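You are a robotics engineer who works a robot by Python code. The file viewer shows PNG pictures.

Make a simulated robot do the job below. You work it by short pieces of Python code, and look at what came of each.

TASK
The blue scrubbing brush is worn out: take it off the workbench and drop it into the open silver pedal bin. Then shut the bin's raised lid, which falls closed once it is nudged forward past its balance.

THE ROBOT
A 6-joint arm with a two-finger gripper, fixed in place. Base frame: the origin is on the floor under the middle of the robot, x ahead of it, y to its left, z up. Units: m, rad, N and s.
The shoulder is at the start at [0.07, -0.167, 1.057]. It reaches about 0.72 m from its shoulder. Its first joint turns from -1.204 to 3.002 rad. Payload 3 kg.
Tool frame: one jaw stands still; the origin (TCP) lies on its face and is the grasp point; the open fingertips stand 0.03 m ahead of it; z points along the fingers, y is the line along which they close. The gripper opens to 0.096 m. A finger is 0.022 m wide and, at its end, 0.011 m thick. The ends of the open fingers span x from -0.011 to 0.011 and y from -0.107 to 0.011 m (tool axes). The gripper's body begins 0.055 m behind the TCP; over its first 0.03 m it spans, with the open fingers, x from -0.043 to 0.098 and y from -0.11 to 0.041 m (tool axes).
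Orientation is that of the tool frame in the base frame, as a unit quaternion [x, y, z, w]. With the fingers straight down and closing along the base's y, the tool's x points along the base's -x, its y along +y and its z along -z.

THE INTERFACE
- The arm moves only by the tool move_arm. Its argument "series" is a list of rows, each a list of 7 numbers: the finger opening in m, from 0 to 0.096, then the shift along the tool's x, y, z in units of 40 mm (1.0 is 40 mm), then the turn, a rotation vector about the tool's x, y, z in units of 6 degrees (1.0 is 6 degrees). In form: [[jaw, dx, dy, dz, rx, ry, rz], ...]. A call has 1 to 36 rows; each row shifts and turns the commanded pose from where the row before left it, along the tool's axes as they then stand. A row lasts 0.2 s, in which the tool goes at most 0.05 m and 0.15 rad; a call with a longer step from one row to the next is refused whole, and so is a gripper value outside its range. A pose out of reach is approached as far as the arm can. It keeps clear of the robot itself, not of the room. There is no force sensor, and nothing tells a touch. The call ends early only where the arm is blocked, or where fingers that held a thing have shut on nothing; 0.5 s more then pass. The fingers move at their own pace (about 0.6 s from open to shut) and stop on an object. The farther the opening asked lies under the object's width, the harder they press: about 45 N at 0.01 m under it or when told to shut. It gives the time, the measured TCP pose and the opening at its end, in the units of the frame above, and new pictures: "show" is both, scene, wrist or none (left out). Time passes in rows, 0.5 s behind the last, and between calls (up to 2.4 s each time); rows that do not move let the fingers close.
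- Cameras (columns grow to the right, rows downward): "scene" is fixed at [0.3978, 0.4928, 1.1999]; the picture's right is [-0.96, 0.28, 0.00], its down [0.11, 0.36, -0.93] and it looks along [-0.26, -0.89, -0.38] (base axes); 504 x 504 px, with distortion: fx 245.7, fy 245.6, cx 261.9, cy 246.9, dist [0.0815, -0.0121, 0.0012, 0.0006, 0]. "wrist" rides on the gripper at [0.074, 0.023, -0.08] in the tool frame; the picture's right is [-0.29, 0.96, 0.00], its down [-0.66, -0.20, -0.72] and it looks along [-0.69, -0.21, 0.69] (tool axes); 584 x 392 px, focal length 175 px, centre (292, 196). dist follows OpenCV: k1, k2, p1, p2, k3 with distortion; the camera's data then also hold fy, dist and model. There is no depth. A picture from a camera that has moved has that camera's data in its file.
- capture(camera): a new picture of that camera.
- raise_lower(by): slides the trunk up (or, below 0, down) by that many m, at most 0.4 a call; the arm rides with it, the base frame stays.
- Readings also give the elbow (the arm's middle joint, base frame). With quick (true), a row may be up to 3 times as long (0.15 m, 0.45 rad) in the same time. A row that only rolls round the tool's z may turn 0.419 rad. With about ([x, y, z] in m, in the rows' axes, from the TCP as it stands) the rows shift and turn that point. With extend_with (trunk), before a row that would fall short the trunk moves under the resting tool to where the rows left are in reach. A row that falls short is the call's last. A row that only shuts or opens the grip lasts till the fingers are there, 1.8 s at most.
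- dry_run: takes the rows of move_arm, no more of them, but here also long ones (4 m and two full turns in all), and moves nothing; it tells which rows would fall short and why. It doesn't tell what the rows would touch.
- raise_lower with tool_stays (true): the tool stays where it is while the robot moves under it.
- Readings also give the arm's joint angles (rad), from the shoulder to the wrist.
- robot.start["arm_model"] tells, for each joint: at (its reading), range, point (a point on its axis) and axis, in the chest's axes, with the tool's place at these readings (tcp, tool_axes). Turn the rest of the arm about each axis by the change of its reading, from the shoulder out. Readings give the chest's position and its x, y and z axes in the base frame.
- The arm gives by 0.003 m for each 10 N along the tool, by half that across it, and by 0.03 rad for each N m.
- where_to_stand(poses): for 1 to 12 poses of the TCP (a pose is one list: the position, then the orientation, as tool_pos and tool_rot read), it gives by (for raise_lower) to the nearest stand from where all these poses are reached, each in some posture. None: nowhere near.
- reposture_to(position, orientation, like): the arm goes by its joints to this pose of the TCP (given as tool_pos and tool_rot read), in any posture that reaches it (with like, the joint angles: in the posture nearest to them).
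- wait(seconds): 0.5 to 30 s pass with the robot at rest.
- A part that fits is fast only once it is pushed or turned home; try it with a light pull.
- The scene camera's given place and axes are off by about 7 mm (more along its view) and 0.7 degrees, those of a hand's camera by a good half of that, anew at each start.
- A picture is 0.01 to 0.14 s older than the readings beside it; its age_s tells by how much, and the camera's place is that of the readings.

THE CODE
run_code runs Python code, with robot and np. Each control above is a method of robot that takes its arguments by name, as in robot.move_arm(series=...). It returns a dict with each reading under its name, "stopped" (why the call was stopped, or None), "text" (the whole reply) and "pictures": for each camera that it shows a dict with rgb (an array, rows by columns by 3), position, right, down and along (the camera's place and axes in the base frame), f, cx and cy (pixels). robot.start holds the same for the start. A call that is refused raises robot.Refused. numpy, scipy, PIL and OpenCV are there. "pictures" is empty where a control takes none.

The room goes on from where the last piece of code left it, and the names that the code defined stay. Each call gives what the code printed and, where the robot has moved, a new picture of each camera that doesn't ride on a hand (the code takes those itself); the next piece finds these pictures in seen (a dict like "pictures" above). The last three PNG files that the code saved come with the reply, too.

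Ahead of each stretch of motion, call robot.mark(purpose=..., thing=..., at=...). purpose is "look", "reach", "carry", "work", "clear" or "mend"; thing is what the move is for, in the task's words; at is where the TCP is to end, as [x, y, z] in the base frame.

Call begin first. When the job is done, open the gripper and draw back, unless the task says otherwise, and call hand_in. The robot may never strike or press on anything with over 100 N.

Request:
begin()

```text
The code runs in /workdir/runs/start0.
time_s: 0.0
tool_pos: [0.2514, -0.3524, 1.1467]
tool_rot: [0.0, 1.0, 0.0, 0.001]
finger_gap: 0.096
joint angles: [0.506, 2.487, 0.0, 1.89, 2.557, -1.815, 0.199]
elbow: [-0.007, -0.3288, 1.2512]
trunk travel left (down, up): [-0.634, 0.306]
chest position: [-0.0006, -0.0025, 1.0563]
chest axes: [[1.0, 0.0, 0.0004], [0.0, 1.0, 0.0023], [-0.0004, -0.0023, 1.0]]
at 0 s; pictures: scene
```

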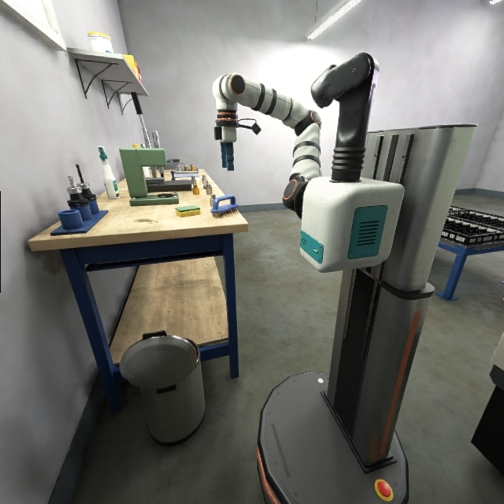

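```python
from PIL import Image
import cv2
print({k:v for k,v in robot.start.items() if k!='pictures'})
r=robot.capture(camera='scene'); sc=r['pictures']['scene']
print({k:v for k,v in sc.items() if k!='rgb'})
r=robot.capture(camera='wrist'); w0=r['pictures']['wrist']
print({k:v for k,v in w0.items() if k!='rgb'})
def zoom(p,box,s,name):
    im=Image.fromarray(p['rgb']).crop(box); im=im.resize((int(im.width*s),int(im.height*s)),Image.LANCZOS); im.save(name)
zoom(sc,(130,150,270,260),7,'a.png')
zoom(sc,(90,300,250,460),6,'b.png')
zoom(w0,(0,0,584,392),2,'c.png')
```

```text
{'stopped': None, 'text': 'time_s: 0.0\ntool_pos: [0.2514, -0.3524, 1.1467]\ntool_rot: [0.0, 1.0, 0.0, 0.001]\nfinger_gap: 0.096\njoint angles: [0.506, 2.487, 0.0, 1.89, 2.557, -1.815, 0.199]\nelbow: [-0.007, -0.3288, 1.2512]\ntrunk travel left (down, up): [-0.634, 0.306]\nchest position: [-0.0006, -0.0025, 1.0563]\nchest axes: [[1.0, 0.0, 0.0004], [0.0, 1.0, 0.0023], [-0.0004, -0.0023, 1.0]]', 'time_s': 0.0, 'tool_pos': [0.2514, -0.3524, 1.1467], 'tool_rot': [0.0, 1.0, 0.0, 0.001], 'finger_gap': 0.096, 'joint angles': [0.506, 2.487, 0.0, 1.89, 2.557, -1.815, 0.199], 'elbow': [-0.007, -0.3288, 1.2512], 'trunk travel left (down, up)': [-0.634, 0.306], 'chest position': [-0.0006, -0.0025, 1.0563], 'chest axes': [[1.0, 0.0, 0.0004], [0.0, 1.0, 0.0023], [-0.0004, -0.0023, 1.0]], 'arm_model': {'at': [0.50632, 2.4864, 0.0, 1.89072, 2.55778, -1.81479, 0.19809], 'range': [[-1.15192, 2.96706], [-0.40143, 2.56563], [0.0, 0.0], [0.03491, 2.51327], [-2.86234, 2.86234], [-2.00713, 2.00713], [-3.00197, 3.00197]], 'point': [[0.0704, -0.1002, 0.0002], [0.0704, -0.1645, 0.0003], [0.0401, -0.2123, 0.0551], [-0.0064, -0.324, 0.1961], [0.0707, -0.3238, 0.2387], [0.2511, -0.3454, 0.2819], [0.2511, -0.3457, 0.2269]], 'axis':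 [[0.0, -1.0, 0.0023], [-0.8747, -0.0011, -0.4846], [0.0, 0.0, 0.0], [-0.2953, 0.7941, 0.5312], [0.9512, 0.1922, 0.2415], [0.1969, -0.9804, 0.0045], [0.0009, -0.0045, -1.0]], 'slides': [False, False, False, False, False, False, False], 'tcp': [0.2512, -0.3463, 0.0919], 'tool_axes': [[-1.0, -0.0001, -0.0009], [-0.0001, 1.0, -0.0045], [0.0009, -0.0045, -1.0]]}}
{'position': array([0.3978, 0.4928, 1.1999]), 'right': array([-0.9592,  0.2829,  0.    ]), 'down': array([ 0.1074,  0.3643, -0.9251]), 'along': array([-0.2617, -0.8873, -0.3798]), 'f': 245.7, 'cx': 261.9, 'cy': 246.9, 'fy': 245.6, 'dist': array([ 0.0815, -0.0121,  0.0012,  0.0006,  0.    ]), 'model': 'radial', 'age_s': 0.072}
{'position': array([ 0.1771, -0.3289,  1.2268]), 'right': array([0.2944, 0.9557, 0.0013]), 'down': array([ 0.6597, -0.2043,  0.7233]), 'along': array([ 0.6914, -0.2121, -0.6906]), 'f': 174.8, 'cx': 292.0, 'cy': 196.0, 'age_s': 0.047}
at 0 s; pictures: a.png, b.png, c.png
```

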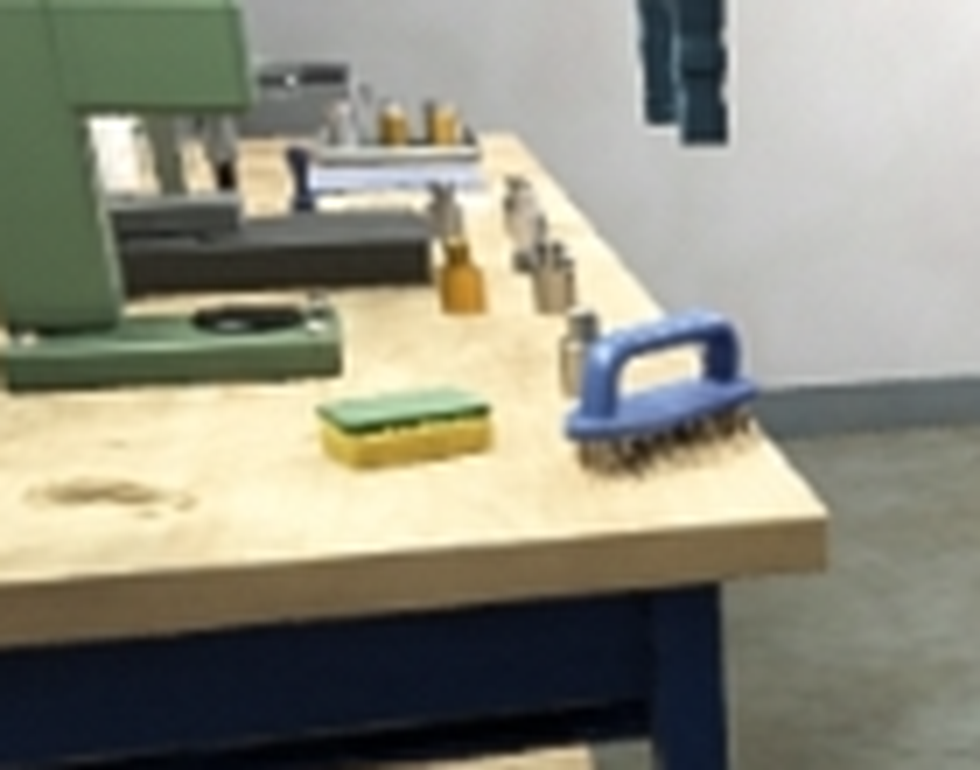

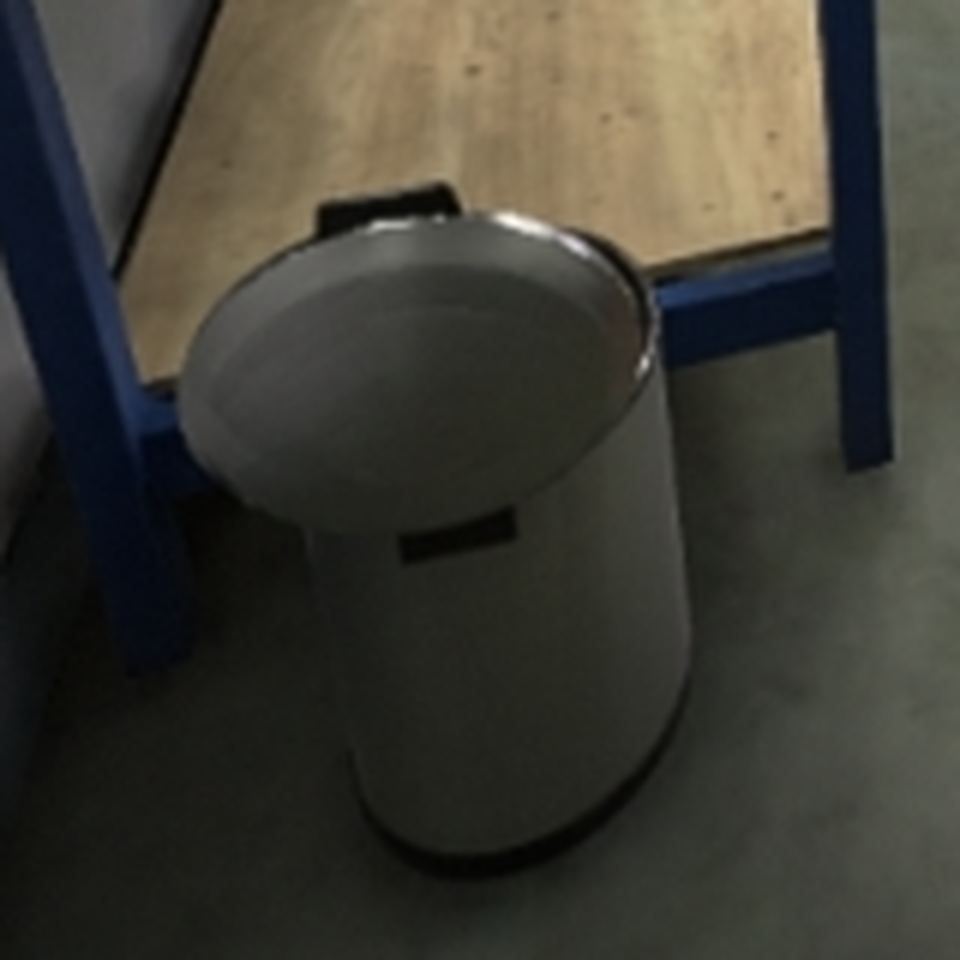

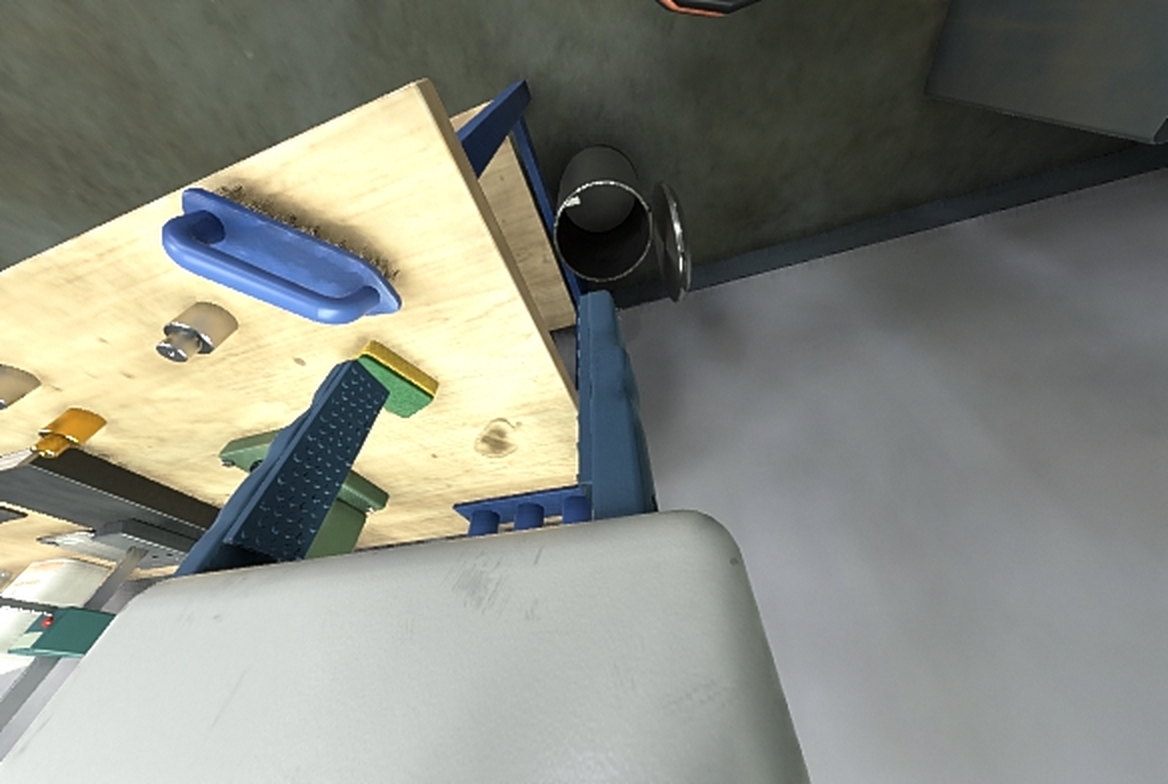

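```python
def ray(p,u,v):
    if 'dist' in p:
        K=np.array([[p['f'],0,p['cx']],[0,p['fy'],p['cy']],[0,0,1]])
        x,y=cv2.undistortPoints(np.array([[[u,v]]],float),K,np.array(p['dist']))[0,0]
    else:
        x,y=(u-p['cx'])/p['f'],(v-p['cy'])/p['f']
    d=p['along']+x*p['right']+y*p['down']; return np.array(p['position']),d/np.linalg.norm(d)
def proj(p,P):
    P=np.atleast_2d(P)-p['position']
    c=np.stack([P@p['right'],P@p['down'],P@p['along']],1)
    if 'dist' in p:
        K=np.array([[p['f'],0,p['cx']],[0,p['fy'],p['cy']],[0,0,1]])
        return cv2.projectPoints(c,np.zeros(3),np.zeros(3),K,np.array(p['dist']))[0][:,0]
    return c[:,:2]/c[:,2:]*p['f']+[p['cx'],p['cy']]
def tri(*obs):
    A=np.zeros((3,3));b=np.zeros(3);rs=[]
    for p,u,v in obs:
        o,d=ray(p,u,v);M=np.eye(3)-np.outer(d,d);A+=M;b+=M@o;rs.append((o,M))
    X=np.linalg.solve(A,b);return X.round(4),[round(float(np.linalg.norm(M@(X-o))),4) for o,M in rs]
def onz(p,u,v,z):
    o,d=ray(p,u,v);return (o+d*(z-o[2])/d[2]).round(4)
def zg(p,box,s,name,g=1.0,pts=None):
    a=(255*(p['rgb']/255.)**g).astype(np.uint8)
    im=Image.fromarray(a).crop(box); im=im.resize((int(im.width*s),int(im.height*s)),Image.BICUBIC)
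    a=np.array(im)
    if pts is not None:
        for u,v in proj(p,pts):
            cv2.circle(a,(int((u-box[0])*s),int((v-box[1])*s)),2,(255,0,0),-1)
    Image.fromarray(a).save(name)
zg(w0,(70,20,270,220),5,'a.png')
zg(w0,(260,60,360,160),10,'b.png',0.6)
zg(sc,(110,320,220,455),8,'c.png',0.6)
print('corner',tri((sc,130+826/7,150+516/7),(w0,416/2,81/2)))
print('brush tip',tri((sc,130+568/7,150+432/7),(w0,401/2,306/2)))
print('weight top',tri((sc,130+581/7,150+315/7),(w0,172/2,351/2)))
print('leg foot',tri((sc,90+893/6,300+460/6),(w0,525/2,82/2)))
print(proj(sc,[[0.2514,-0.3524+0.005,1.1167],[0.2514,-0.3524-0.1,1.1167]]), 130+704/7,150+144/7,130+660/7,150+126/7)
print(proj(w0,[[0.2514,-0.3524+0.005,1.1167],[0.2514,-0.3524-0.096,1.1167]])*2)
```

```text
corner (array([ 0.1736, -0.4483,  0.9055]), [0.0056, 0.0056])
brush tip (array([ 0.3089, -0.5536,  0.9365]), [0.0062, 0.0062])
weight top (array([ 0.2742, -0.7812,  0.9642]), [0.0069, 0.0069])
leg foot (array([ 0.232, -0.504,  0.02 ]), [0.0036, 0.0036])
[[232.38747567 172.63254042]
 [227.29274778 169.76749966]] 230.57142857142856 170.57142857142858 224.28571428571428 168.0
[[594.78199664 320.55178959]
 [372.35380547 377.79699928]]
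at 0 s; pictures: a.png, b.png, c.png
```

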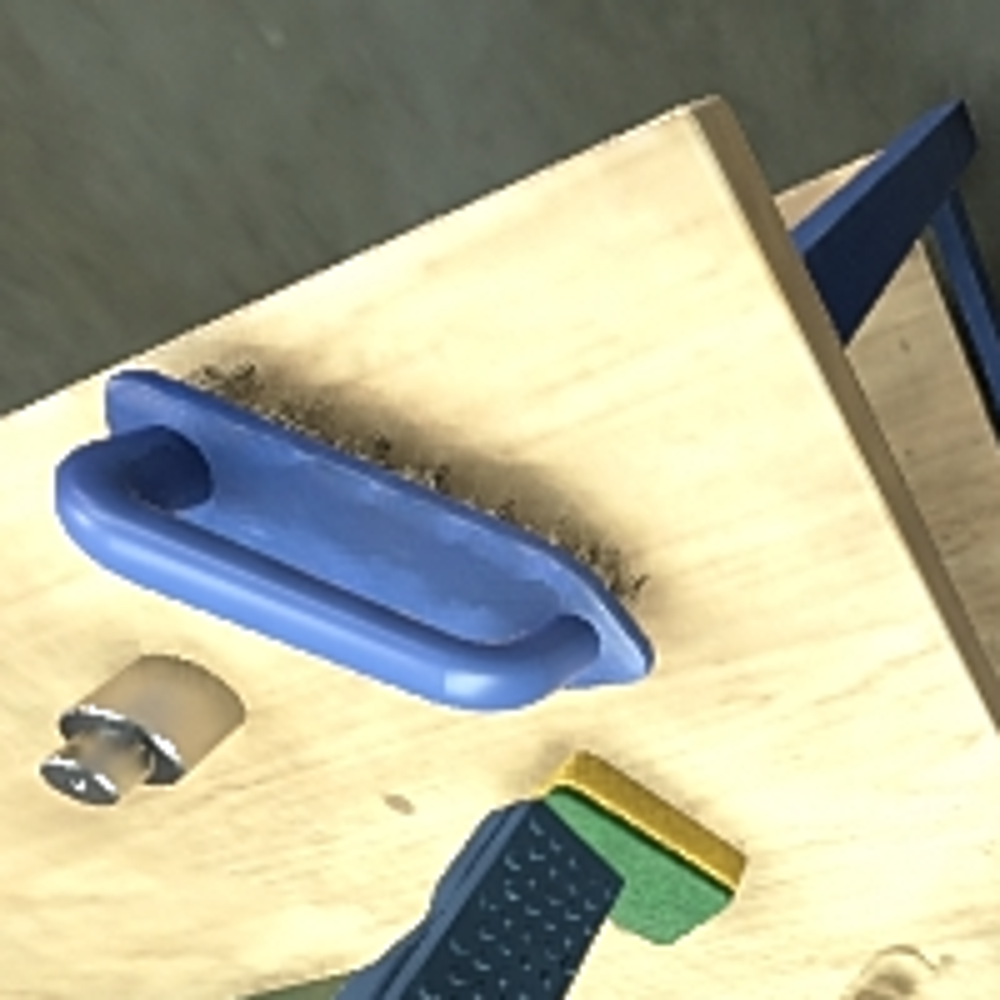

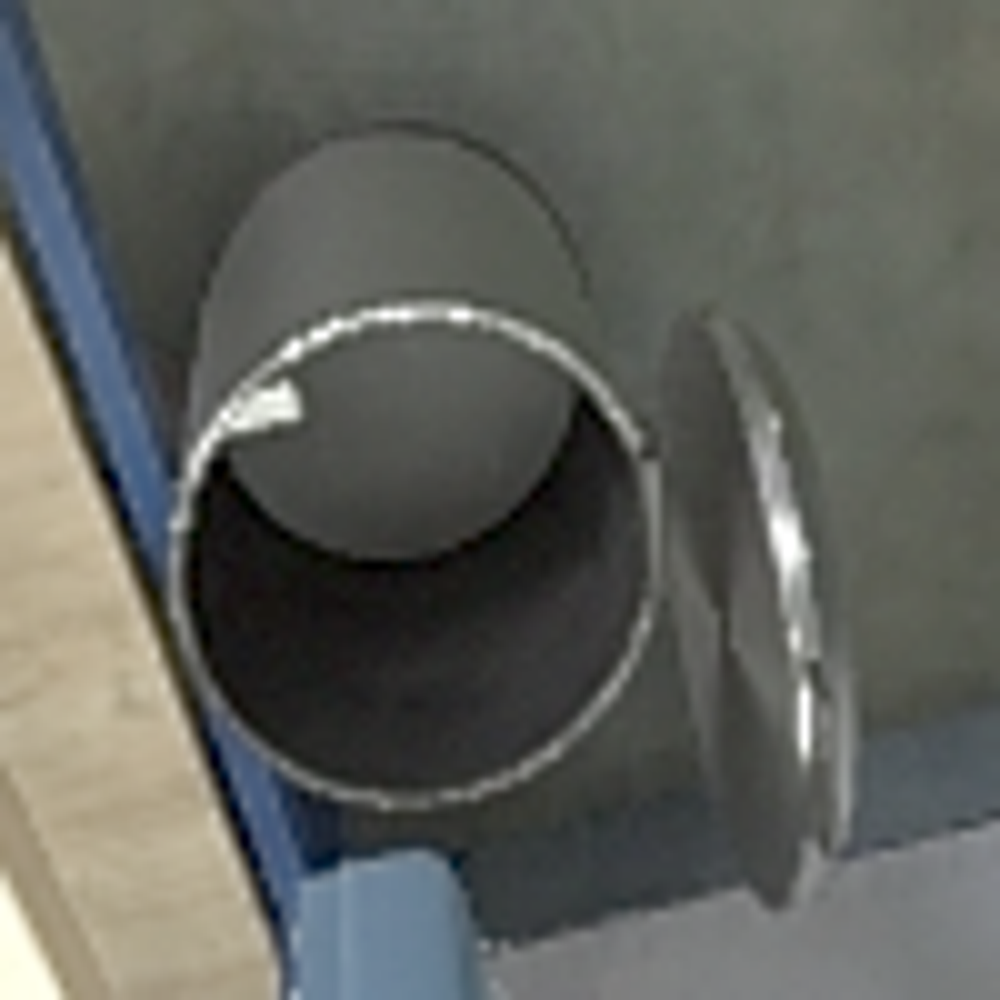

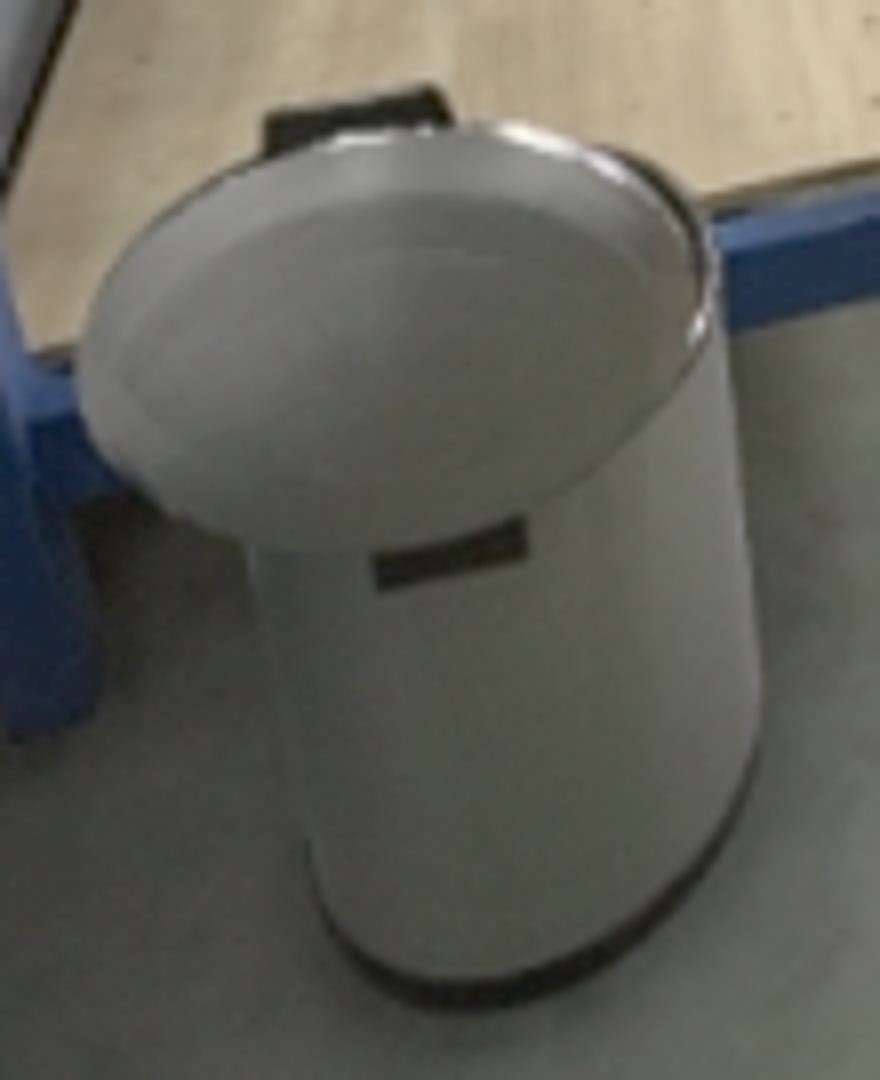

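```python
from scipy.spatial.transform import Rotation as Rot
from scipy.optimize import least_squares
def adj(p,x):
    q=dict(p);R=Rot.from_rotvec(x[:3]).as_matrix()
    for k in('right','down','along'): q[k]=R@p[k]
    q['position']=p['position']+x[3:6];return q
T0=np.array(robot.start['tool_pos']);R0=Rot.from_quat(robot.start['tool_rot']).as_matrix()
print(proj(w0,[T0+R0@np.array(v) for v in [(.011,0,.03),(.011,.011,.03),(.011,-.096,.03),(-.011,-.096,.03),(.011,-.107,.03)]]))
print([(260+30,60+88),(260+45,60+85),(70+540/5,20+800/5),(70+624/5,20+880/5),(70+495/5,20+812/5)])
pairs=[((130+826/7,150+516/7),(70+693/5,20+106/5)),
((130+566/7,150+432/7),(70+650/5,20+670/5)),
((130+581/7,150+315/7),(70+80/5,20+780/5)),
((90+893/6,300+460/6),(70+962/5,20+100/5)),
((130+826/7,150+569/7),(70+720/5,20+96/5)),
((130+100/7,150+492/7),(495/2,438/2)),
((130+352/7,150+470/7),(70+745/5,20+858/5)),
((130+492/7,150+452/7),(70+583/5,20+752/5)),
]
rimw=[(260+u/10,60+v/10) for u,v in [(420,312),(300,345),(210,440),(177,560),(210,690),(300,775),(410,801),(530,765),(620,665),(655,540),(610,415),(530,340)]]
botw=[(260+u/10,60+v/10) for u,v in [(400,118),(480,140),(550,205),(590,290),(300,155),(240,220)]]
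bots=[(110+u/8,320+v/8) for u,v in [(320,915),(380,985),(470,1012),(560,992),(650,932),(720,850),(755,770)]]
rims=[(110+u/8,320+v/8) for u,v in [(640,158),(700,205),(722,270)]]
lids=[(110+u/8,320+v/8) for u,v in [(78,370),(110,275),(200,190),(330,135),(480,122),(600,155),(680,225),(703,300),(660,400),(560,490),(430,542),(300,550),(190,520),(110,460)]]
lidw=[(260+u/10,60+v/10) for u,v in [(700,315),(665,370),(668,540),(700,720),(740,860),(780,908),(803,840),(800,690),(775,520),(735,380)]]
th=np.linspace(0,2*np.pi,720)
def circ(c,r,e1=np.array([1,0,0]),e2=np.array([0,1,0])): return np.array(c)+r*(np.outer(np.cos(th),e1)+np.outer(np.sin(th),e2))
def dcurve(p,C,pts):
    q=proj(p,C);a=q[:-1];d=q[1:]-a;out=[]
    for u in pts:
        t=np.clip(((u-a)*d).sum(1)/(d*d).sum(1),0,1);e=u-(a+t[:,None]*d);n=np.linalg.norm(e,axis=1);i=n.argmin()
        out.append(n[i]*np.sign(d[i,0]*e[i,1]-d[i,1]*e[i,0]))
    return out
def lidc(l):
    e1=np.array([np.cos(l[4]),np.sin(l[4]),0]);b=np.array([-np.sin(l[4]),np.cos(l[4]),0]);e2=np.cos(l[5])*np.array([0,0,1])+np.sin(l[5])*b
    return circ(l[:3],l[3],e1,e2),e1,e2,b
def res(x):
    s=adj(sc,x[:6]);w=adj(w0,x[6:12]);b=x[12:16];l=x[16:22];P=x[22:].reshape(-1,3)
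    r=list(x[:3]/.009)+list(x[3:6]/.006)+list(x[6:9]/.005)+list(x[9:12]/.003)
    for (a,c),X in zip(pairs,P): r+=list((proj(s,X)[0]-a)/.6)+list((proj(w,X)[0]-c)/.8)
    r+=[P[3,2]/.003,(P[0,2]-P[5,2])/.001,(P[0,2]-P[6,2])/.001,(P[0,2]-P[7,2])/.001]+list((P[0,:2]-P[4,:2])/.001)
    r+=list((proj(s,[T0+R0@[0,.011,.03],T0+R0@[0,-.096,.03]])-[[230.6,170.6],[224.8,168]]).ravel()/.6)
    r+=dcurve(w,circ(b[:3],b[3]),rimw)+dcurve(w,circ([b[0],b[1],0],b[3]+.003),botw)+dcurve(s,circ([b[0],b[1],0],b[3]+.003),bots)+dcurve(s,circ(b[:3],b[3]),rims)
    C,e1,e2,bk=lidc(l);r+=dcurve(s,C,lids)+dcurve(w,C,lidw)
    return np.array(r)
x0=np.r_[np.zeros(12),.5,-.3,.4,.12,.5,-.15,.52,.12,0,.15,np.ravel([tri((sc,*a),(w0,*c))[0] for a,c in pairs])]
S=least_squares(res,x0,x_scale=.01);x=S.x
np.set_printoptions(precision=4,suppress=True)
print(S.cost,x[:12],'bin',x[12:16],'lid',x[16:22],x[22:].reshape(-1,3),sep='\n')
scA=adj(sc,x[:6]);wA=adj(w0,x[6:12]);xb=x.copy()
pts=np.r_[circ(x[12:15],x[15])[::12],circ([x[12],x[13],0],x[15])[::12],lidc(x[16:22])[0][::12]]
zg(wA,(260,60,360,160),8,'b.png',0.6,pts);zg(scA,(110,320,220,455),7,'c.png',0.6,pts)
zg(sc,(200,185,250,225),20,'a.png')
```

```text
[[286.47083    149.72210929]
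 [301.36545893 145.63424064]
 [176.79818547 179.82204444]
 [194.76111256 197.20590872]
 [166.16458719 182.74046243]]
[(290, 148), (305, 145), (178.0, 180.0), (194.8, 196.0), (169.0, 182.4)]
8.514566812933626
[ 0.006   0.0033 -0.0051 -0.0025  0.001  -0.0021 -0.0009  0.0017 -0.0008
  0.0001 -0.0003  0.0017]
bin
[ 0.5338 -0.3905  0.348   0.1187]
lid
[ 0.5444 -0.2559  0.4663  0.1267 -0.0499  0.0651]
[[ 0.1683 -0.4514  0.8979]
 [ 0.3066 -0.5591  0.9302]
 [ 0.2701 -0.7889  0.9578]
 [ 0.2229 -0.5066  0.0001]
 [ 0.1682 -0.452   0.8654]
 [ 0.5716 -0.5996  0.8979]
 [ 0.4335 -0.6124  0.8982]
 [ 0.3485 -0.6435  0.898 ]]
at 0 s; pictures: b.png, c.png, a.png
```

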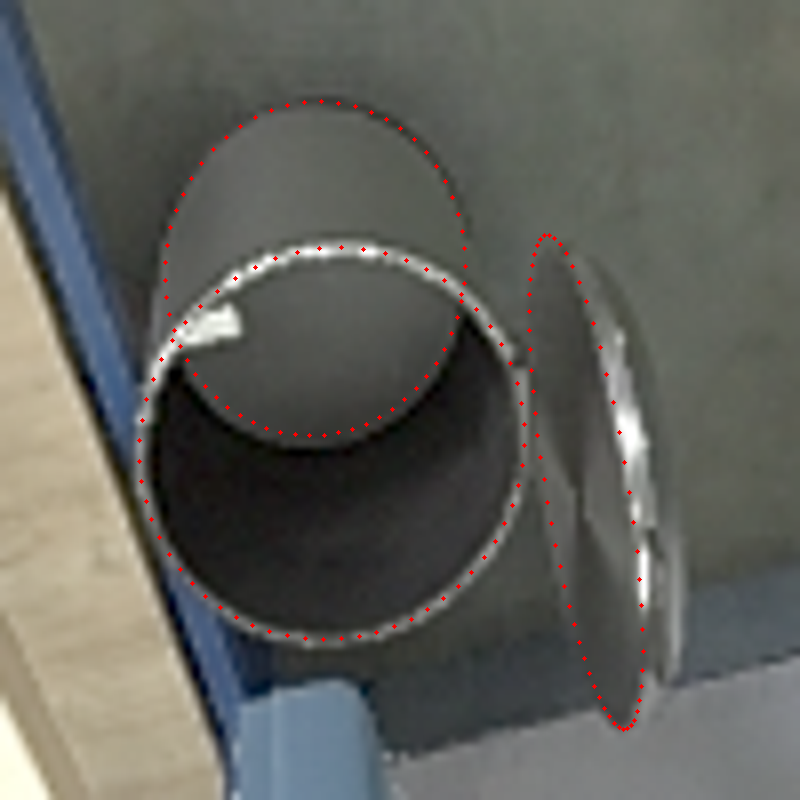

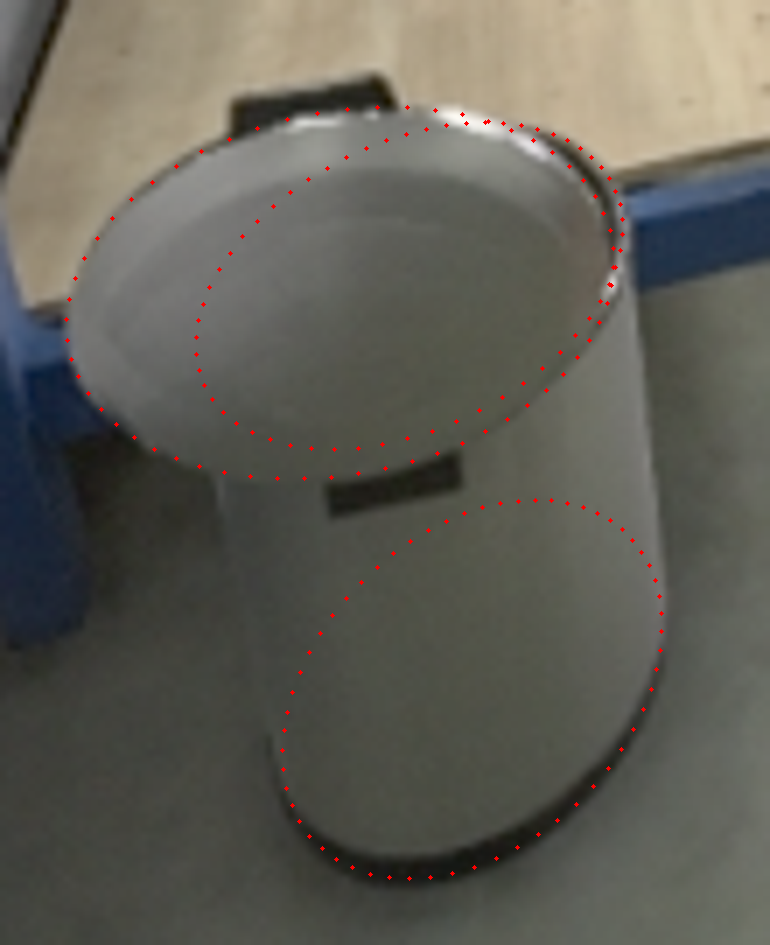

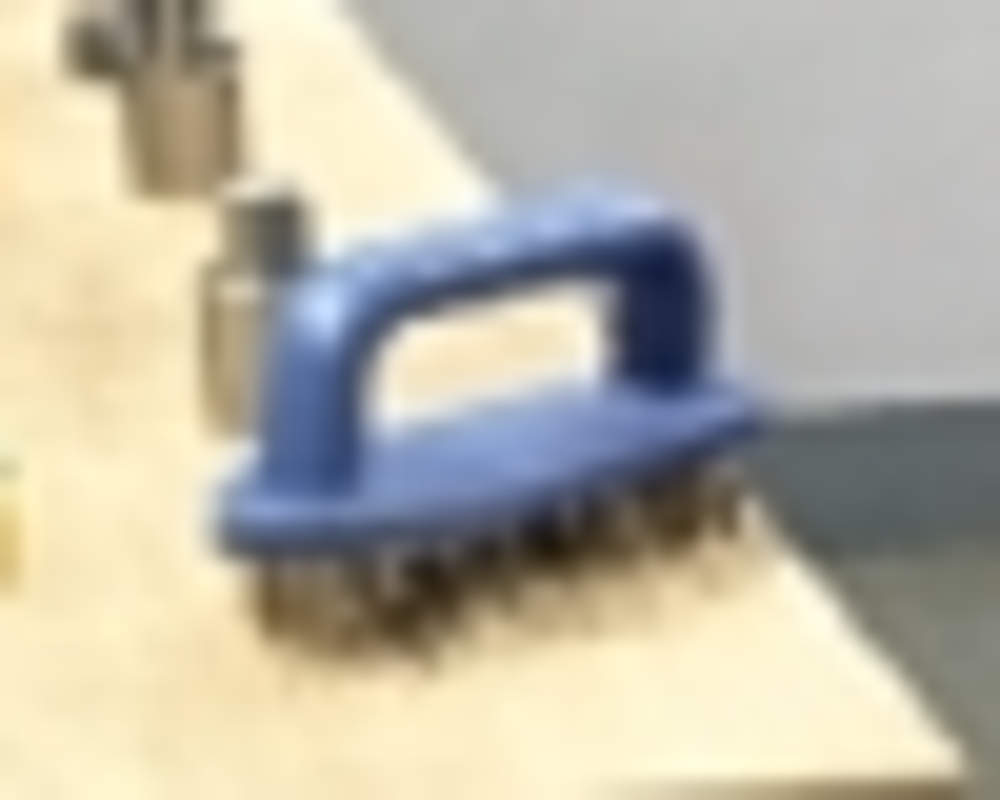

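```python
W=lambda u,v:(wA,70+u/5,20+v/5)
Sx=lambda u,v:(scA,200+u/20,185+v/20)
print('front bend',tri(W(480,675),Sx(330,305)))
print('rear bend',tri(W(95,505),Sx(650,235)))
print('front foot',tri(W(560,650),Sx(312,480)))
print('rear foot',tri(W(170,470),Sx(655,385)))
print('rear corner',tri(W(120,378),Sx(765,405)))
for z in(.97,.98,.99): print(z,onz(*W(150,548),z),onz(*W(430,668),z))
print('end edge',[onz(wA,u/2,v/2,.898) for u,v in[(416,81),(490,232),(574,407)]],onz(scA,28,241,.898),onz(scA,130,150+585/7,.898))
print('front edge',[onz(wA,u/2,v/2,.898) for u,v in[(200,180),(0,271)]],onz(scA,130+510/7,150+133/7,.898))
print('weight',onz(*W(180,705),.898))
print('rear leg',onz(scA,90+190/6,300+655/6,0),onz(scA,90+128/6,300+672/6,0))
print('wall',onz(wA,700/2,265/2,0),onz(wA,1100/2,148/2,0))
zg(sc,(0,130,300,430),3.3,'a.png',.7)
zg(sc,(195,55,335,215),6,'b.png',.8)
```

```text
front bend (array([ 0.2748, -0.5853,  0.9713]), [0.0013, 0.0013])
rear bend (array([ 0.194 , -0.6467,  0.9714]), [0.0005, 0.0005])
front foot (array([ 0.2847, -0.5802,  0.9362]), [0.002, 0.002])
rear foot (array([ 0.1942, -0.655 ,  0.9349]), [0.0009, 0.0009])
rear corner (array([ 0.1698, -0.6459,  0.9307]), [0.001, 0.001])
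0.97 [ 0.2079 -0.6464  0.97  ] [ 0.2667 -0.5998  0.97  ]
0.98 [ 0.2067 -0.6342  0.98  ] [ 0.2632 -0.5893  0.98  ]
0.99 [ 0.2055 -0.6219  0.99  ] [ 0.2598 -0.5789  0.99  ]
end edge [array([ 0.1674, -0.4508,  0.898 ]), array([ 0.2769, -0.451 ,  0.898 ]), array([ 0.5324, -0.454 ,  0.898 ])] [ 0.88   -0.4475  0.898 ] [ 0.6001 -0.4433  0.898 ]
front edge [array([ 0.167 , -0.6625,  0.898 ]), array([ 0.166 , -0.9396,  0.898 ])] [ 0.1661 -2.8543  0.898 ]
weight [ 0.2735 -0.7992  0.898 ]
rear leg [ 0.7914 -0.508   0.    ] [ 0.834  -0.5089  0.    ]
wall [ 0.8828 -0.1     0.    ] [0.8599 1.047  0.    ]
at 0 s; pictures: a.png, b.png
```

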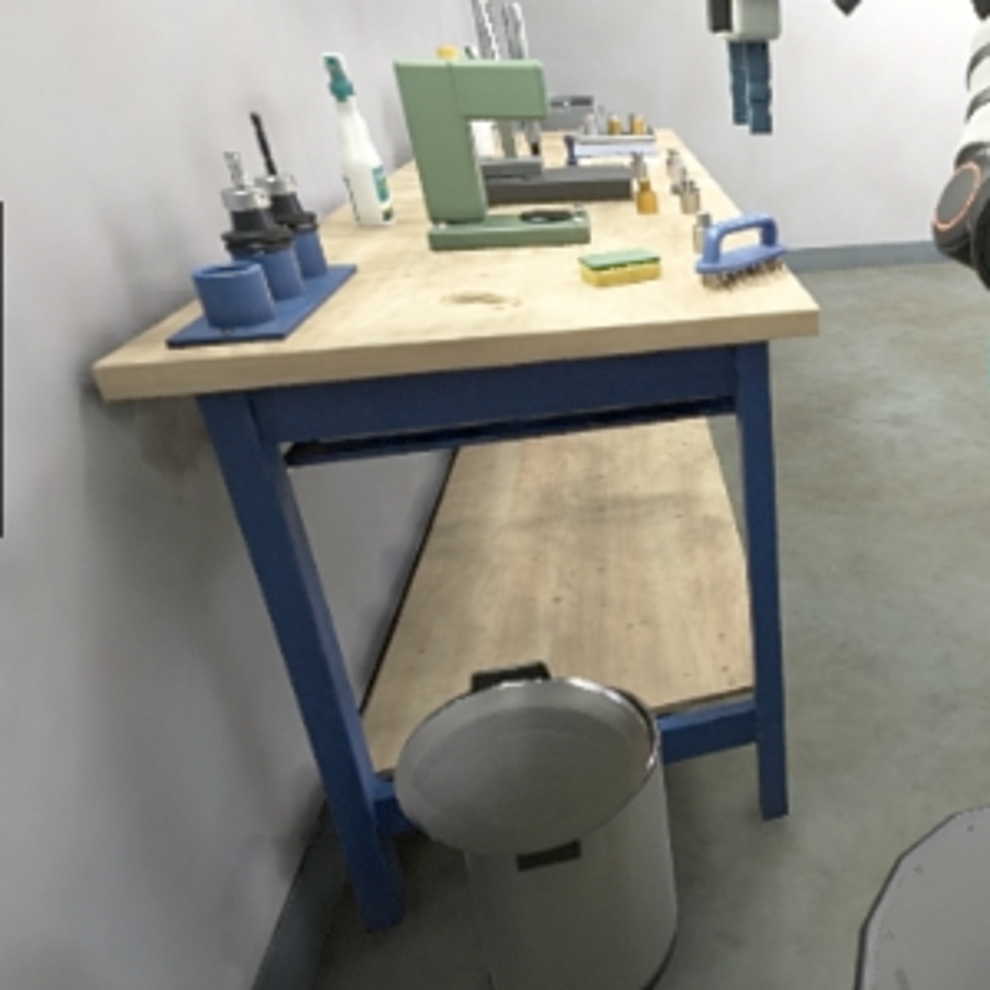

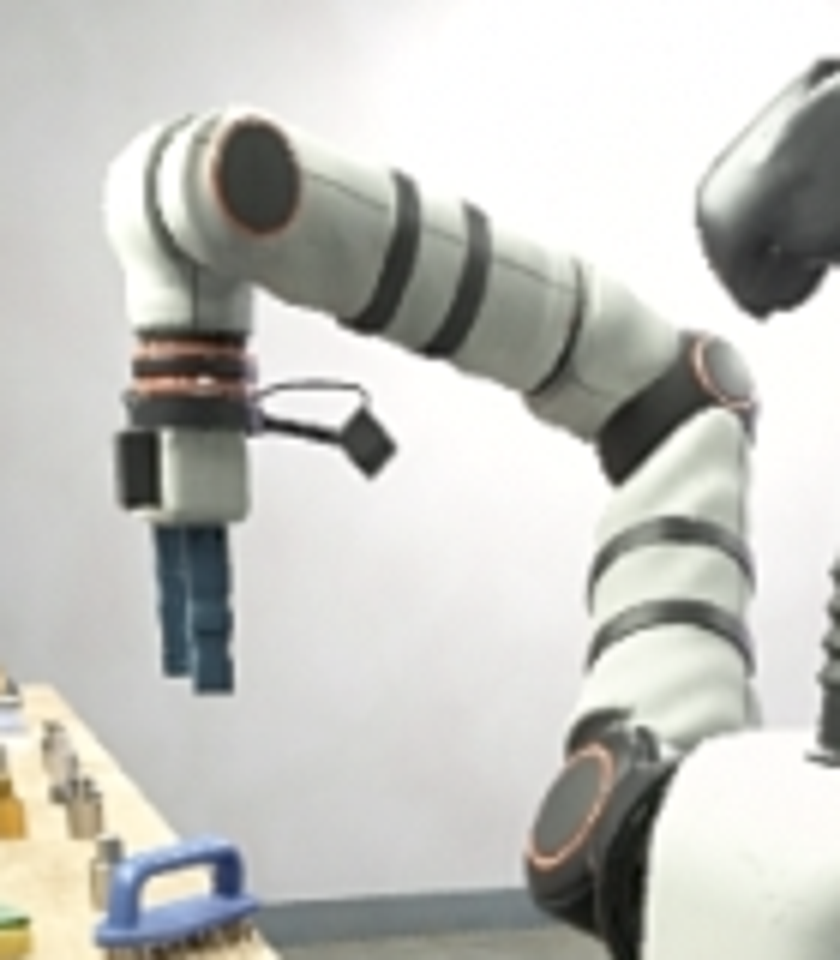

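```python
am=robot.start['arm_model'];AT=np.array(am['at']);PT=np.array(am['point']);AX=np.array(am['axis']);RG=np.array(am['range'])
CH=np.array(robot.start['chest position']);CA=np.array(robot.start['chest axes']).T
def fk(q,h=0):
    R=np.eye(3);t=np.zeros(3);pts=[]
    for i in range(7):
        pts.append(R@PT[i]+t)
        if i==2: continue
        Ri=Rot.from_rotvec(AX[i]/np.linalg.norm(AX[i])*(q[i]-AT[i])).as_matrix()
        t=R@(PT[i]-Ri@PT[i])+t;R=R@Ri
    pts.append(R@np.array(am['tcp'])+t)
    return np.array(pts)@CA.T+CH+[0,0,h],CA@R@np.array(am['tool_axes']).T
I=[0,1,3,4,5,6]
def ik(P,R,h,q0):
    def f(z):
        q=np.zeros(7);q[I]=z;p,r=fk(q,h)
        return np.r_[p[-1]-P,.2*Rot.from_matrix(r@R.T).as_rotvec()]
    s=least_squares(f,np.clip(np.array(q0)[I],RG[I,0]+1e-4,RG[I,1]-1e-4),bounds=(RG[I,0],RG[I,1]));q=np.zeros(7);q[I]=s.x
    return q,np.linalg.norm(s.fun)
RD=np.diag([-1.,1,-1])
def ori(yaw,pitch=0,roll=0): return Rot.from_euler('ZYX',[yaw,-pitch,roll],degrees=True).as_matrix()@RD
print(fk(AT)[0])
Rg=ori(38.3);Pg=np.array([.2375,-.622,.975])+Rg[:,1]*.014
for h in(0,-.1,.1):
    q,e=ik(Pg,Rg,h,AT);print('grasp',h,q,round(e,4),fk(q,h)[0][[3,4,5]].ravel())
for yaw,pit in[(0,20),(0,35),(-20,25),(-20,40)]:
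  for h in(-.3,-.4,-.5,-.6):
    q,e=ik(np.array([.52,-.38,.40]),ori(yaw,pit),h,AT);print(yaw,pit,h,q.round(2),round(e,4),fk(q,h)[0][[3,4,5]].round(3).ravel())
```

```text
[[ 0.0698 -0.1027  1.0563]
 [ 0.0698 -0.167   1.0562]
 [ 0.0395 -0.2149  1.1109]
 [-0.0071 -0.327   1.2517]
 [ 0.07   -0.3268  1.2943]
 [ 0.2504 -0.3485  1.3375]
 [ 0.2504 -0.3487  1.2825]
 [ 0.2506 -0.349   1.1475]]
grasp 0 [ 0.403   1.627   0.      1.0254  1.4264 -2.0071 -1.2469] 0.0229 [ 0.0893 -0.4291  1.0806  0.1405 -0.496   1.1065  0.2472 -0.6357  1.1695]
grasp -0.1 [ 0.2264  1.9561  0.      0.9969  1.7737 -1.9686 -1.2458] 0.0 [ 0.0745 -0.4103  1.0586  0.1226 -0.4738  1.0961  0.2289 -0.611   1.165 ]
grasp 0.1 [ 0.0359  1.5756  0.      0.9401  1.5928 -1.7222 -1.296 ] 0.0367 [ 0.0972 -0.4295  1.1585  0.1485 -0.5011  1.1607  0.2586 -0.652   1.1641]
0 20 -0.3 [-1.15  2.48  0.    1.6   1.54 -0.04  0.94] 0.0288 [ 0.271 -0.328  0.816  0.323 -0.343  0.747  0.435 -0.373  0.6  ]
0 20 -0.4 [-0.91  2.57  0.    1.61  2.38 -0.25  0.19] 0.0109 [ 0.26  -0.31   0.77   0.328 -0.323  0.716  0.442 -0.375  0.577]
0 20 -0.5 [-0.65  2.57  0.    1.57  2.57 -0.56 -0.01] 0.0063 [ 0.224 -0.31   0.716  0.305 -0.325  0.684  0.447 -0.382  0.577]
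0 20 -0.6 [-0.42  2.57  0.    1.52  2.62 -0.79 -0.06] 0.0184 [ 0.184 -0.31   0.646  0.27  -0.327  0.638  0.433 -0.389  0.571]
0 35 -0.3 [-1.15  2.3   0.    1.45 -0.69 -0.1   3.  ] 0.0425 [ 0.241 -0.362  0.803  0.297 -0.39   0.74   0.392 -0.351  0.584]
0 35 -0.4 [-0.88  2.16  0.    1.71  0.63 -0.11  1.54] 0.0 [ 0.2   -0.385  0.729  0.263 -0.398  0.667  0.411 -0.38   0.556]
0 35 -0.5 [-0.48  2.21  0.    1.87  1.56 -0.38  0.71] 0.0 [ 0.167 -0.378  0.682  0.245 -0.379  0.641  0.411 -0.38   0.556]
0 35 -0.6 [-0.29  2.43  0.    1.75  2.24 -0.54  0.23] 0.0 [ 0.154 -0.338  0.639  0.24  -0.346  0.622  0.411 -0.38   0.556]
-20 25 -0.3 [-1.15  2.42  0.    1.6   0.81 -0.16  1.93] 0.0296 [ 0.26  -0.341  0.811  0.312 -0.358  0.741  0.432 -0.351  0.599]
-20 25 -0.4 [-0.9   2.45  0.    1.73  1.4  -0.28  1.38] 0.0 [ 0.246 -0.334  0.761  0.308 -0.343  0.7    0.445 -0.352  0.572]
-20 25 -0.5 [-0.6   2.53  0.    1.76  1.98 -0.47  0.88] 0.0 [ 0.215 -0.318  0.718  0.292 -0.324  0.676  0.445 -0.352  0.572]
-20 25 -0.6 [-0.36  2.57  0.    1.72  2.24 -0.66  0.63] 0.0134 [ 0.174 -0.31   0.652  0.259 -0.318  0.634  0.429 -0.358  0.566]
-20 40 -0.3 [-1.15  2.29  0.    1.6  -0.05 -0.32  2.64] 0.038 [ 0.239 -0.364  0.802  0.288 -0.383  0.731  0.395 -0.339  0.584]
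-20 40 -0.4 [-0.91  2.22  0.    1.77  0.33 -0.4   2.18] 0.0 [ 0.212 -0.376  0.732  0.271 -0.385  0.666  0.405 -0.338  0.546]
-20 40 -0.5 [-0.52  2.16  0.    1.97  0.92 -0.57  1.56] 0.0 [ 0.166 -0.385  0.67   0.24  -0.379  0.623  0.405 -0.338  0.546]
-20 40 -0.6 [-0.26  2.33  0.    1.95  1.46 -0.62  1.19] 0.0 [ 0.143 -0.357  0.624  0.227 -0.353  0.598  0.405 -0.338  0.546]
at 0 s; pictures: none, as the robot has not moved
```

```python
for pit in (0,10,20):
  for h in(0,-.05,-.1,-.15,-.2):
    o=[]
    for dz in(0,.04,.08):
        q,e=ik(Pg+[0,0,dz],ori(38.3,pit),h,AT);o.append((round(e,3),q[[3,5]].round(2).tolist()))
    print(pit,h,o)
qt=lambda R:Rot.from_matrix(R).as_quat().round(5).tolist()
print(robot.where_to_stand(poses=[list(Pg)+qt(Rg),list(Pg+[0,0,.07])+qt(Rg)])['text'])
```

```text
0 0 [(np.float64(0.023), [1.03, -2.01]), (np.float64(0.013), [1.05, -2.01]), (np.float64(0.002), [1.06, -2.01])]
0 -0.05 [(np.float64(0.011), [1.06, -2.01]), (np.float64(0.0), [1.05, -2.0]), (np.float64(0.0), [0.77, -1.93])]
0 -0.1 [(np.float64(0.0), [1.0, -1.97]), (np.float64(0.0), [0.64, -1.94]), (np.float64(0.013), [0.4, -1.99])]
0 -0.15 [(np.float64(0.001), [0.4, -1.97]), (np.float64(0.017), [0.4, -2.0]), (np.float64(0.034), [0.42, -2.01])]
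0 -0.2 [(np.float64(0.021), [0.4, -2.01]), (np.float64(0.039), [0.42, -2.01]), (np.float64(0.059), [0.42, -2.01])]
10 0 [(np.float64(0.021), [0.91, -2.01]), (np.float64(0.012), [0.95, -2.01]), (np.float64(0.0), [0.97, -2.01])]
10 -0.05 [(np.float64(0.009), [0.96, -2.01]), (np.float64(0.0), [0.91, -1.97]), (np.float64(0.001), [0.4, -1.97])]
10 -0.1 [(np.float64(0.0), [0.84, -1.94]), (np.float64(0.005), [0.4, -1.98]), (np.float64(0.02), [0.4, -2.01])]
10 -0.15 [(np.float64(0.008), [0.4, -1.99]), (np.float64(0.024), [0.41, -2.01]), (np.float64(0.041), [0.43, -2.01])]
10 -0.2 [(np.float64(0.028), [0.42, -2.01]), (np.float64(0.046), [0.43, -2.01]), (np.float64(0.066), [0.43, -2.01])]
20 0 [(np.float64(0.018), [0.79, -2.01]), (np.float64(0.009), [0.84, -2.01]), (np.float64(0.0), [0.81, -1.97])]
20 -0.05 [(np.float64(0.006), [0.85, -2.01]), (np.float64(0.0), [0.72, -1.94]), (np.float64(0.008), [0.4, -1.98])]
20 -0.1 [(np.float64(0.0), [0.58, -1.94]), (np.float64(0.011), [0.4, -1.99]), (np.float64(0.026), [0.41, -2.01])]
20 -0.15 [(np.float64(0.015), [0.39, -2.0]), (np.float64(0.03), [0.42, -2.01]), (np.float64(0.047), [0.43, -2.01])]
20 -0.2 [(np.float64(0.034), [0.43, -2.01]), (np.float64(0.052), [0.43, -2.01]), (np.float64(0.071), [0.42, -2.01])]
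by: None
at 0 s; pictures: scene
```

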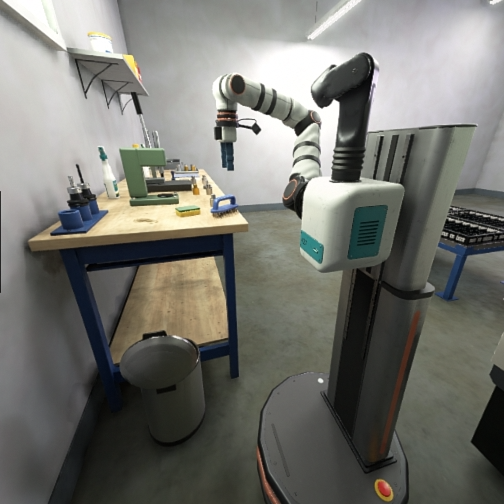

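```python
Hc=np.array([.2375,-.622,.971])
def marg(q): return np.minimum(q-RG[:,0],RG[:,1]-q)[I].min()
def smin(q):
    p0,r0=fk(q);J=[]
    for i in I:
        d=q.copy();d[i]+=1e-4;p,r=fk(d);J.append(np.r_[p[-1]-p0[-1],.2*Rot.from_matrix(r@r0.T).as_rotvec()]/1e-4)
    return np.linalg.svd(np.array(J))[1][-1]
for pit in (0,-10,-20,-30):
 for rol in (0,10,20):
  R=ori(38.3,pit,-rol);P=Hc+R[:,1]*.013-R[:,2]*.008
  for h in(0,-.06,-.12):
    o=[]
    for dz in(0,.065):
        q,e=ik(P+[0,0,dz],R,h,AT);o.append('e%.3f m%.2f s%.3f'%(e,marg(q),smin(q)))
    print(pit,rol,h,R[:,2].round(2),o)
```

```text
0 0 0 [ 0.  0. -1.] ['e0.021 m0.00 s0.007', 'e0.005 m0.00 s0.018']
0 0 -0.06 [ 0.  0. -1.] ['e0.006 m0.00 s0.017', 'e0.000 m0.08 s0.019']
0 0 -0.12 [ 0.  0. -1.] ['e0.000 m0.08 s0.021', 'e0.017 m0.01 s0.000']
0 10 0 [ 0.11 -0.14 -0.98] ['e0.044 m0.00 s0.003', 'e0.025 m0.00 s0.014']
0 10 -0.06 [ 0.11 -0.14 -0.98] ['e0.027 m0.00 s0.014', 'e0.002 m0.00 s0.025']
0 10 -0.12 [ 0.11 -0.14 -0.98] ['e0.004 m0.00 s0.024', 'e0.000 m0.13 s0.022']
0 20 0 [ 0.21 -0.27 -0.94] ['e0.068 m0.00 s0.000', 'e0.046 m0.00 s0.011']
0 20 -0.06 [ 0.21 -0.27 -0.94] ['e0.048 m0.00 s0.010', 'e0.020 m0.00 s0.021']
0 20 -0.12 [ 0.21 -0.27 -0.94] ['e0.023 m0.00 s0.020', 'e0.000 m0.11 s0.035']
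-10 0 0 [-0.14 -0.11 -0.98] ['e0.022 m0.00 s0.009', 'e0.007 m0.00 s0.022']
-10 0 -0.06 [-0.14 -0.11 -0.98] ['e0.008 m0.00 s0.021', 'e0.000 m0.06 s0.028']
-10 0 -0.12 [-0.14 -0.11 -0.98] ['e0.000 m0.06 s0.029', 'e0.009 m0.02 s0.000']
-10 10 0 [-0.03 -0.24 -0.97] ['e0.044 m0.00 s0.006', 'e0.026 m0.00 s0.018']
-10 10 -0.06 [-0.03 -0.24 -0.97] ['e0.028 m0.00 s0.017', 'e0.005 m0.00 s0.029']
-10 10 -0.12 [-0.03 -0.24 -0.97] ['e0.007 m0.00 s0.028', 'e0.000 m0.12 s0.032']
-10 20 0 [ 0.08 -0.37 -0.93] ['e0.068 m0.00 s0.002', 'e0.047 m0.00 s0.013']
-10 20 -0.06 [ 0.08 -0.37 -0.93] ['e0.048 m0.00 s0.013', 'e0.022 m0.00 s0.024']
-10 20 -0.12 [ 0.08 -0.37 -0.93] ['e0.024 m0.00 s0.023', 'e0.000 m0.07 s0.038']
-20 0 0 [-0.27 -0.21 -0.94] ['e0.021 m0.00 s0.013', 'e0.009 m0.00 s0.026']
-20 0 -0.06 [-0.27 -0.21 -0.94] ['e0.010 m0.00 s0.025', 'e0.000 m0.04 s0.035']
-20 0 -0.12 [-0.27 -0.21 -0.94] ['e0.000 m0.03 s0.034', 'e0.000 m0.04 s0.000']
-20 10 0 [-0.16 -0.35 -0.93] ['e0.042 m0.00 s0.009', 'e0.027 m0.00 s0.022']
-20 10 -0.06 [-0.16 -0.35 -0.93] ['e0.029 m0.00 s0.021', 'e0.008 m0.00 s0.033']
-20 10 -0.12 [-0.16 -0.35 -0.93] ['e0.010 m0.00 s0.032', 'e0.000 m0.09 s0.039']
-20 20 0 [-0.04 -0.47 -0.88] ['e0.065 m0.00 s0.004', 'e0.047 m0.00 s0.016']
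-20 20 -0.06 [-0.04 -0.47 -0.88] ['e0.049 m0.00 s0.015', 'e0.025 m0.00 s0.028']
-20 20 -0.12 [-0.04 -0.47 -0.88] ['e0.027 m0.00 s0.027', 'e0.000 m0.02 s0.039']
-30 0 0 [-0.39 -0.31 -0.87] ['e0.019 m0.00 s0.017', 'e0.011 m0.00 s0.030']
-30 0 -0.06 [-0.39 -0.31 -0.87] ['e0.012 m0.00 s0.029', 'e0.001 m0.00 s0.039']
-30 0 -0.12 [-0.39 -0.31 -0.87] ['e0.002 m0.00 s0.039', 'e0.000 m0.04 s0.029']
-30 10 0 [-0.28 -0.44 -0.85] ['e0.040 m0.00 s0.012', 'e0.028 m0.00 s0.025']
-30 10 -0.06 [-0.28 -0.44 -0.85] ['e0.030 m0.00 s0.024', 'e0.013 m0.00 s0.037']
-30 10 -0.12 [-0.28 -0.44 -0.85] ['e0.014 m0.00 s0.036', 'e0.000 m0.04 s0.045']
-30 20 0 [-0.16 -0.56 -0.81] ['e0.061 m0.00 s0.007', 'e0.047 m0.00 s0.019']
-30 20 -0.06 [-0.16 -0.56 -0.81] ['e0.049 m0.00 s0.019', 'e0.028 m0.00 s0.031']
-30 20 -0.12 [-0.16 -0.56 -0.81] ['e0.030 m0.00 s0.030', 'e0.004 m0.00 s0.041']
at 0 s; pictures: none, as the robot has not moved
```

```python
out=[]
for pit in (10,0,-10,-20):
 for rol in (-15,-10,-5,0,5,10,15):
  R=ori(38.3,pit,-rol);P=Hc+R[:,1]*.013-R[:,2]*.008
  for h in(.3,.2,.1,.05,0,-.05,-.1,-.15,-.2):
    o=[]
    for dz in(0,.055):
        q,e=ik(P-R[:,2]*dz,R,h,AT if h<.15 else [-.2,1.2,0,.9,1.3,-1.4,-1.2]);o.append((e,marg(q),smin(q)))
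    o=np.array(o)
    if o[:,0].max()<1e-3: out.append((pit,rol,h,o[:,1].min(),o[:,2].min()))
print(np.array(out))
```

```text
[[ 10.     -10.       0.2      0.2868   0.0047]
 [ 10.      -5.       0.3      0.5904   0.0091]
 [ 10.       5.      -0.1      0.       0.003 ]
 [ 10.      15.      -0.15     0.0424   0.0249]
 [  0.      -5.       0.3      0.6339   0.0075]
 [  0.      10.      -0.15     0.0826   0.0176]
 [  0.      15.      -0.15     0.0136   0.028 ]
 [-10.     -15.       0.2      0.0055   0.0094]
 [-10.     -15.       0.1      0.2786   0.0084]
 [-10.     -15.       0.05     0.1515   0.    ]
 [-10.     -10.       0.3      0.3073   0.0097]
 [-10.     -10.       0.2      0.3522   0.    ]
 [-10.     -10.       0.       0.0038   0.0133]
 [-10.      -5.       0.3      0.5564   0.0132]
 [-10.       0.      -0.1      0.0257   0.0196]
 [-10.      10.      -0.15     0.0492   0.0329]
 [-10.      15.      -0.2      0.1115   0.0211]
 [-20.     -15.       0.1      0.3188   0.0148]
 [-20.     -15.       0.05     0.1884   0.018 ]
 [-20.     -10.       0.3      0.2412   0.0125]
 [-20.     -10.       0.2      0.0252   0.0142]
 [-20.     -10.       0.       0.0057   0.0174]
 [-20.     -10.      -0.05     0.0531   0.0093]
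 [-20.      -5.       0.3      0.3319   0.0237]
 [-20.      -5.      -0.1      0.0198   0.    ]
 [-20.       0.       0.3      0.5656   0.0071]
 [-20.       0.      -0.1      0.       0.0322]
 [-20.       5.      -0.15     0.0459   0.0292]
 [-20.      10.      -0.15     0.0064   0.0376]
 [-20.      10.      -0.2      0.0676   0.0096]
 [-20.      15.      -0.2      0.1038   0.0378]]
at 0 s; pictures: none, as the robot has not moved
```

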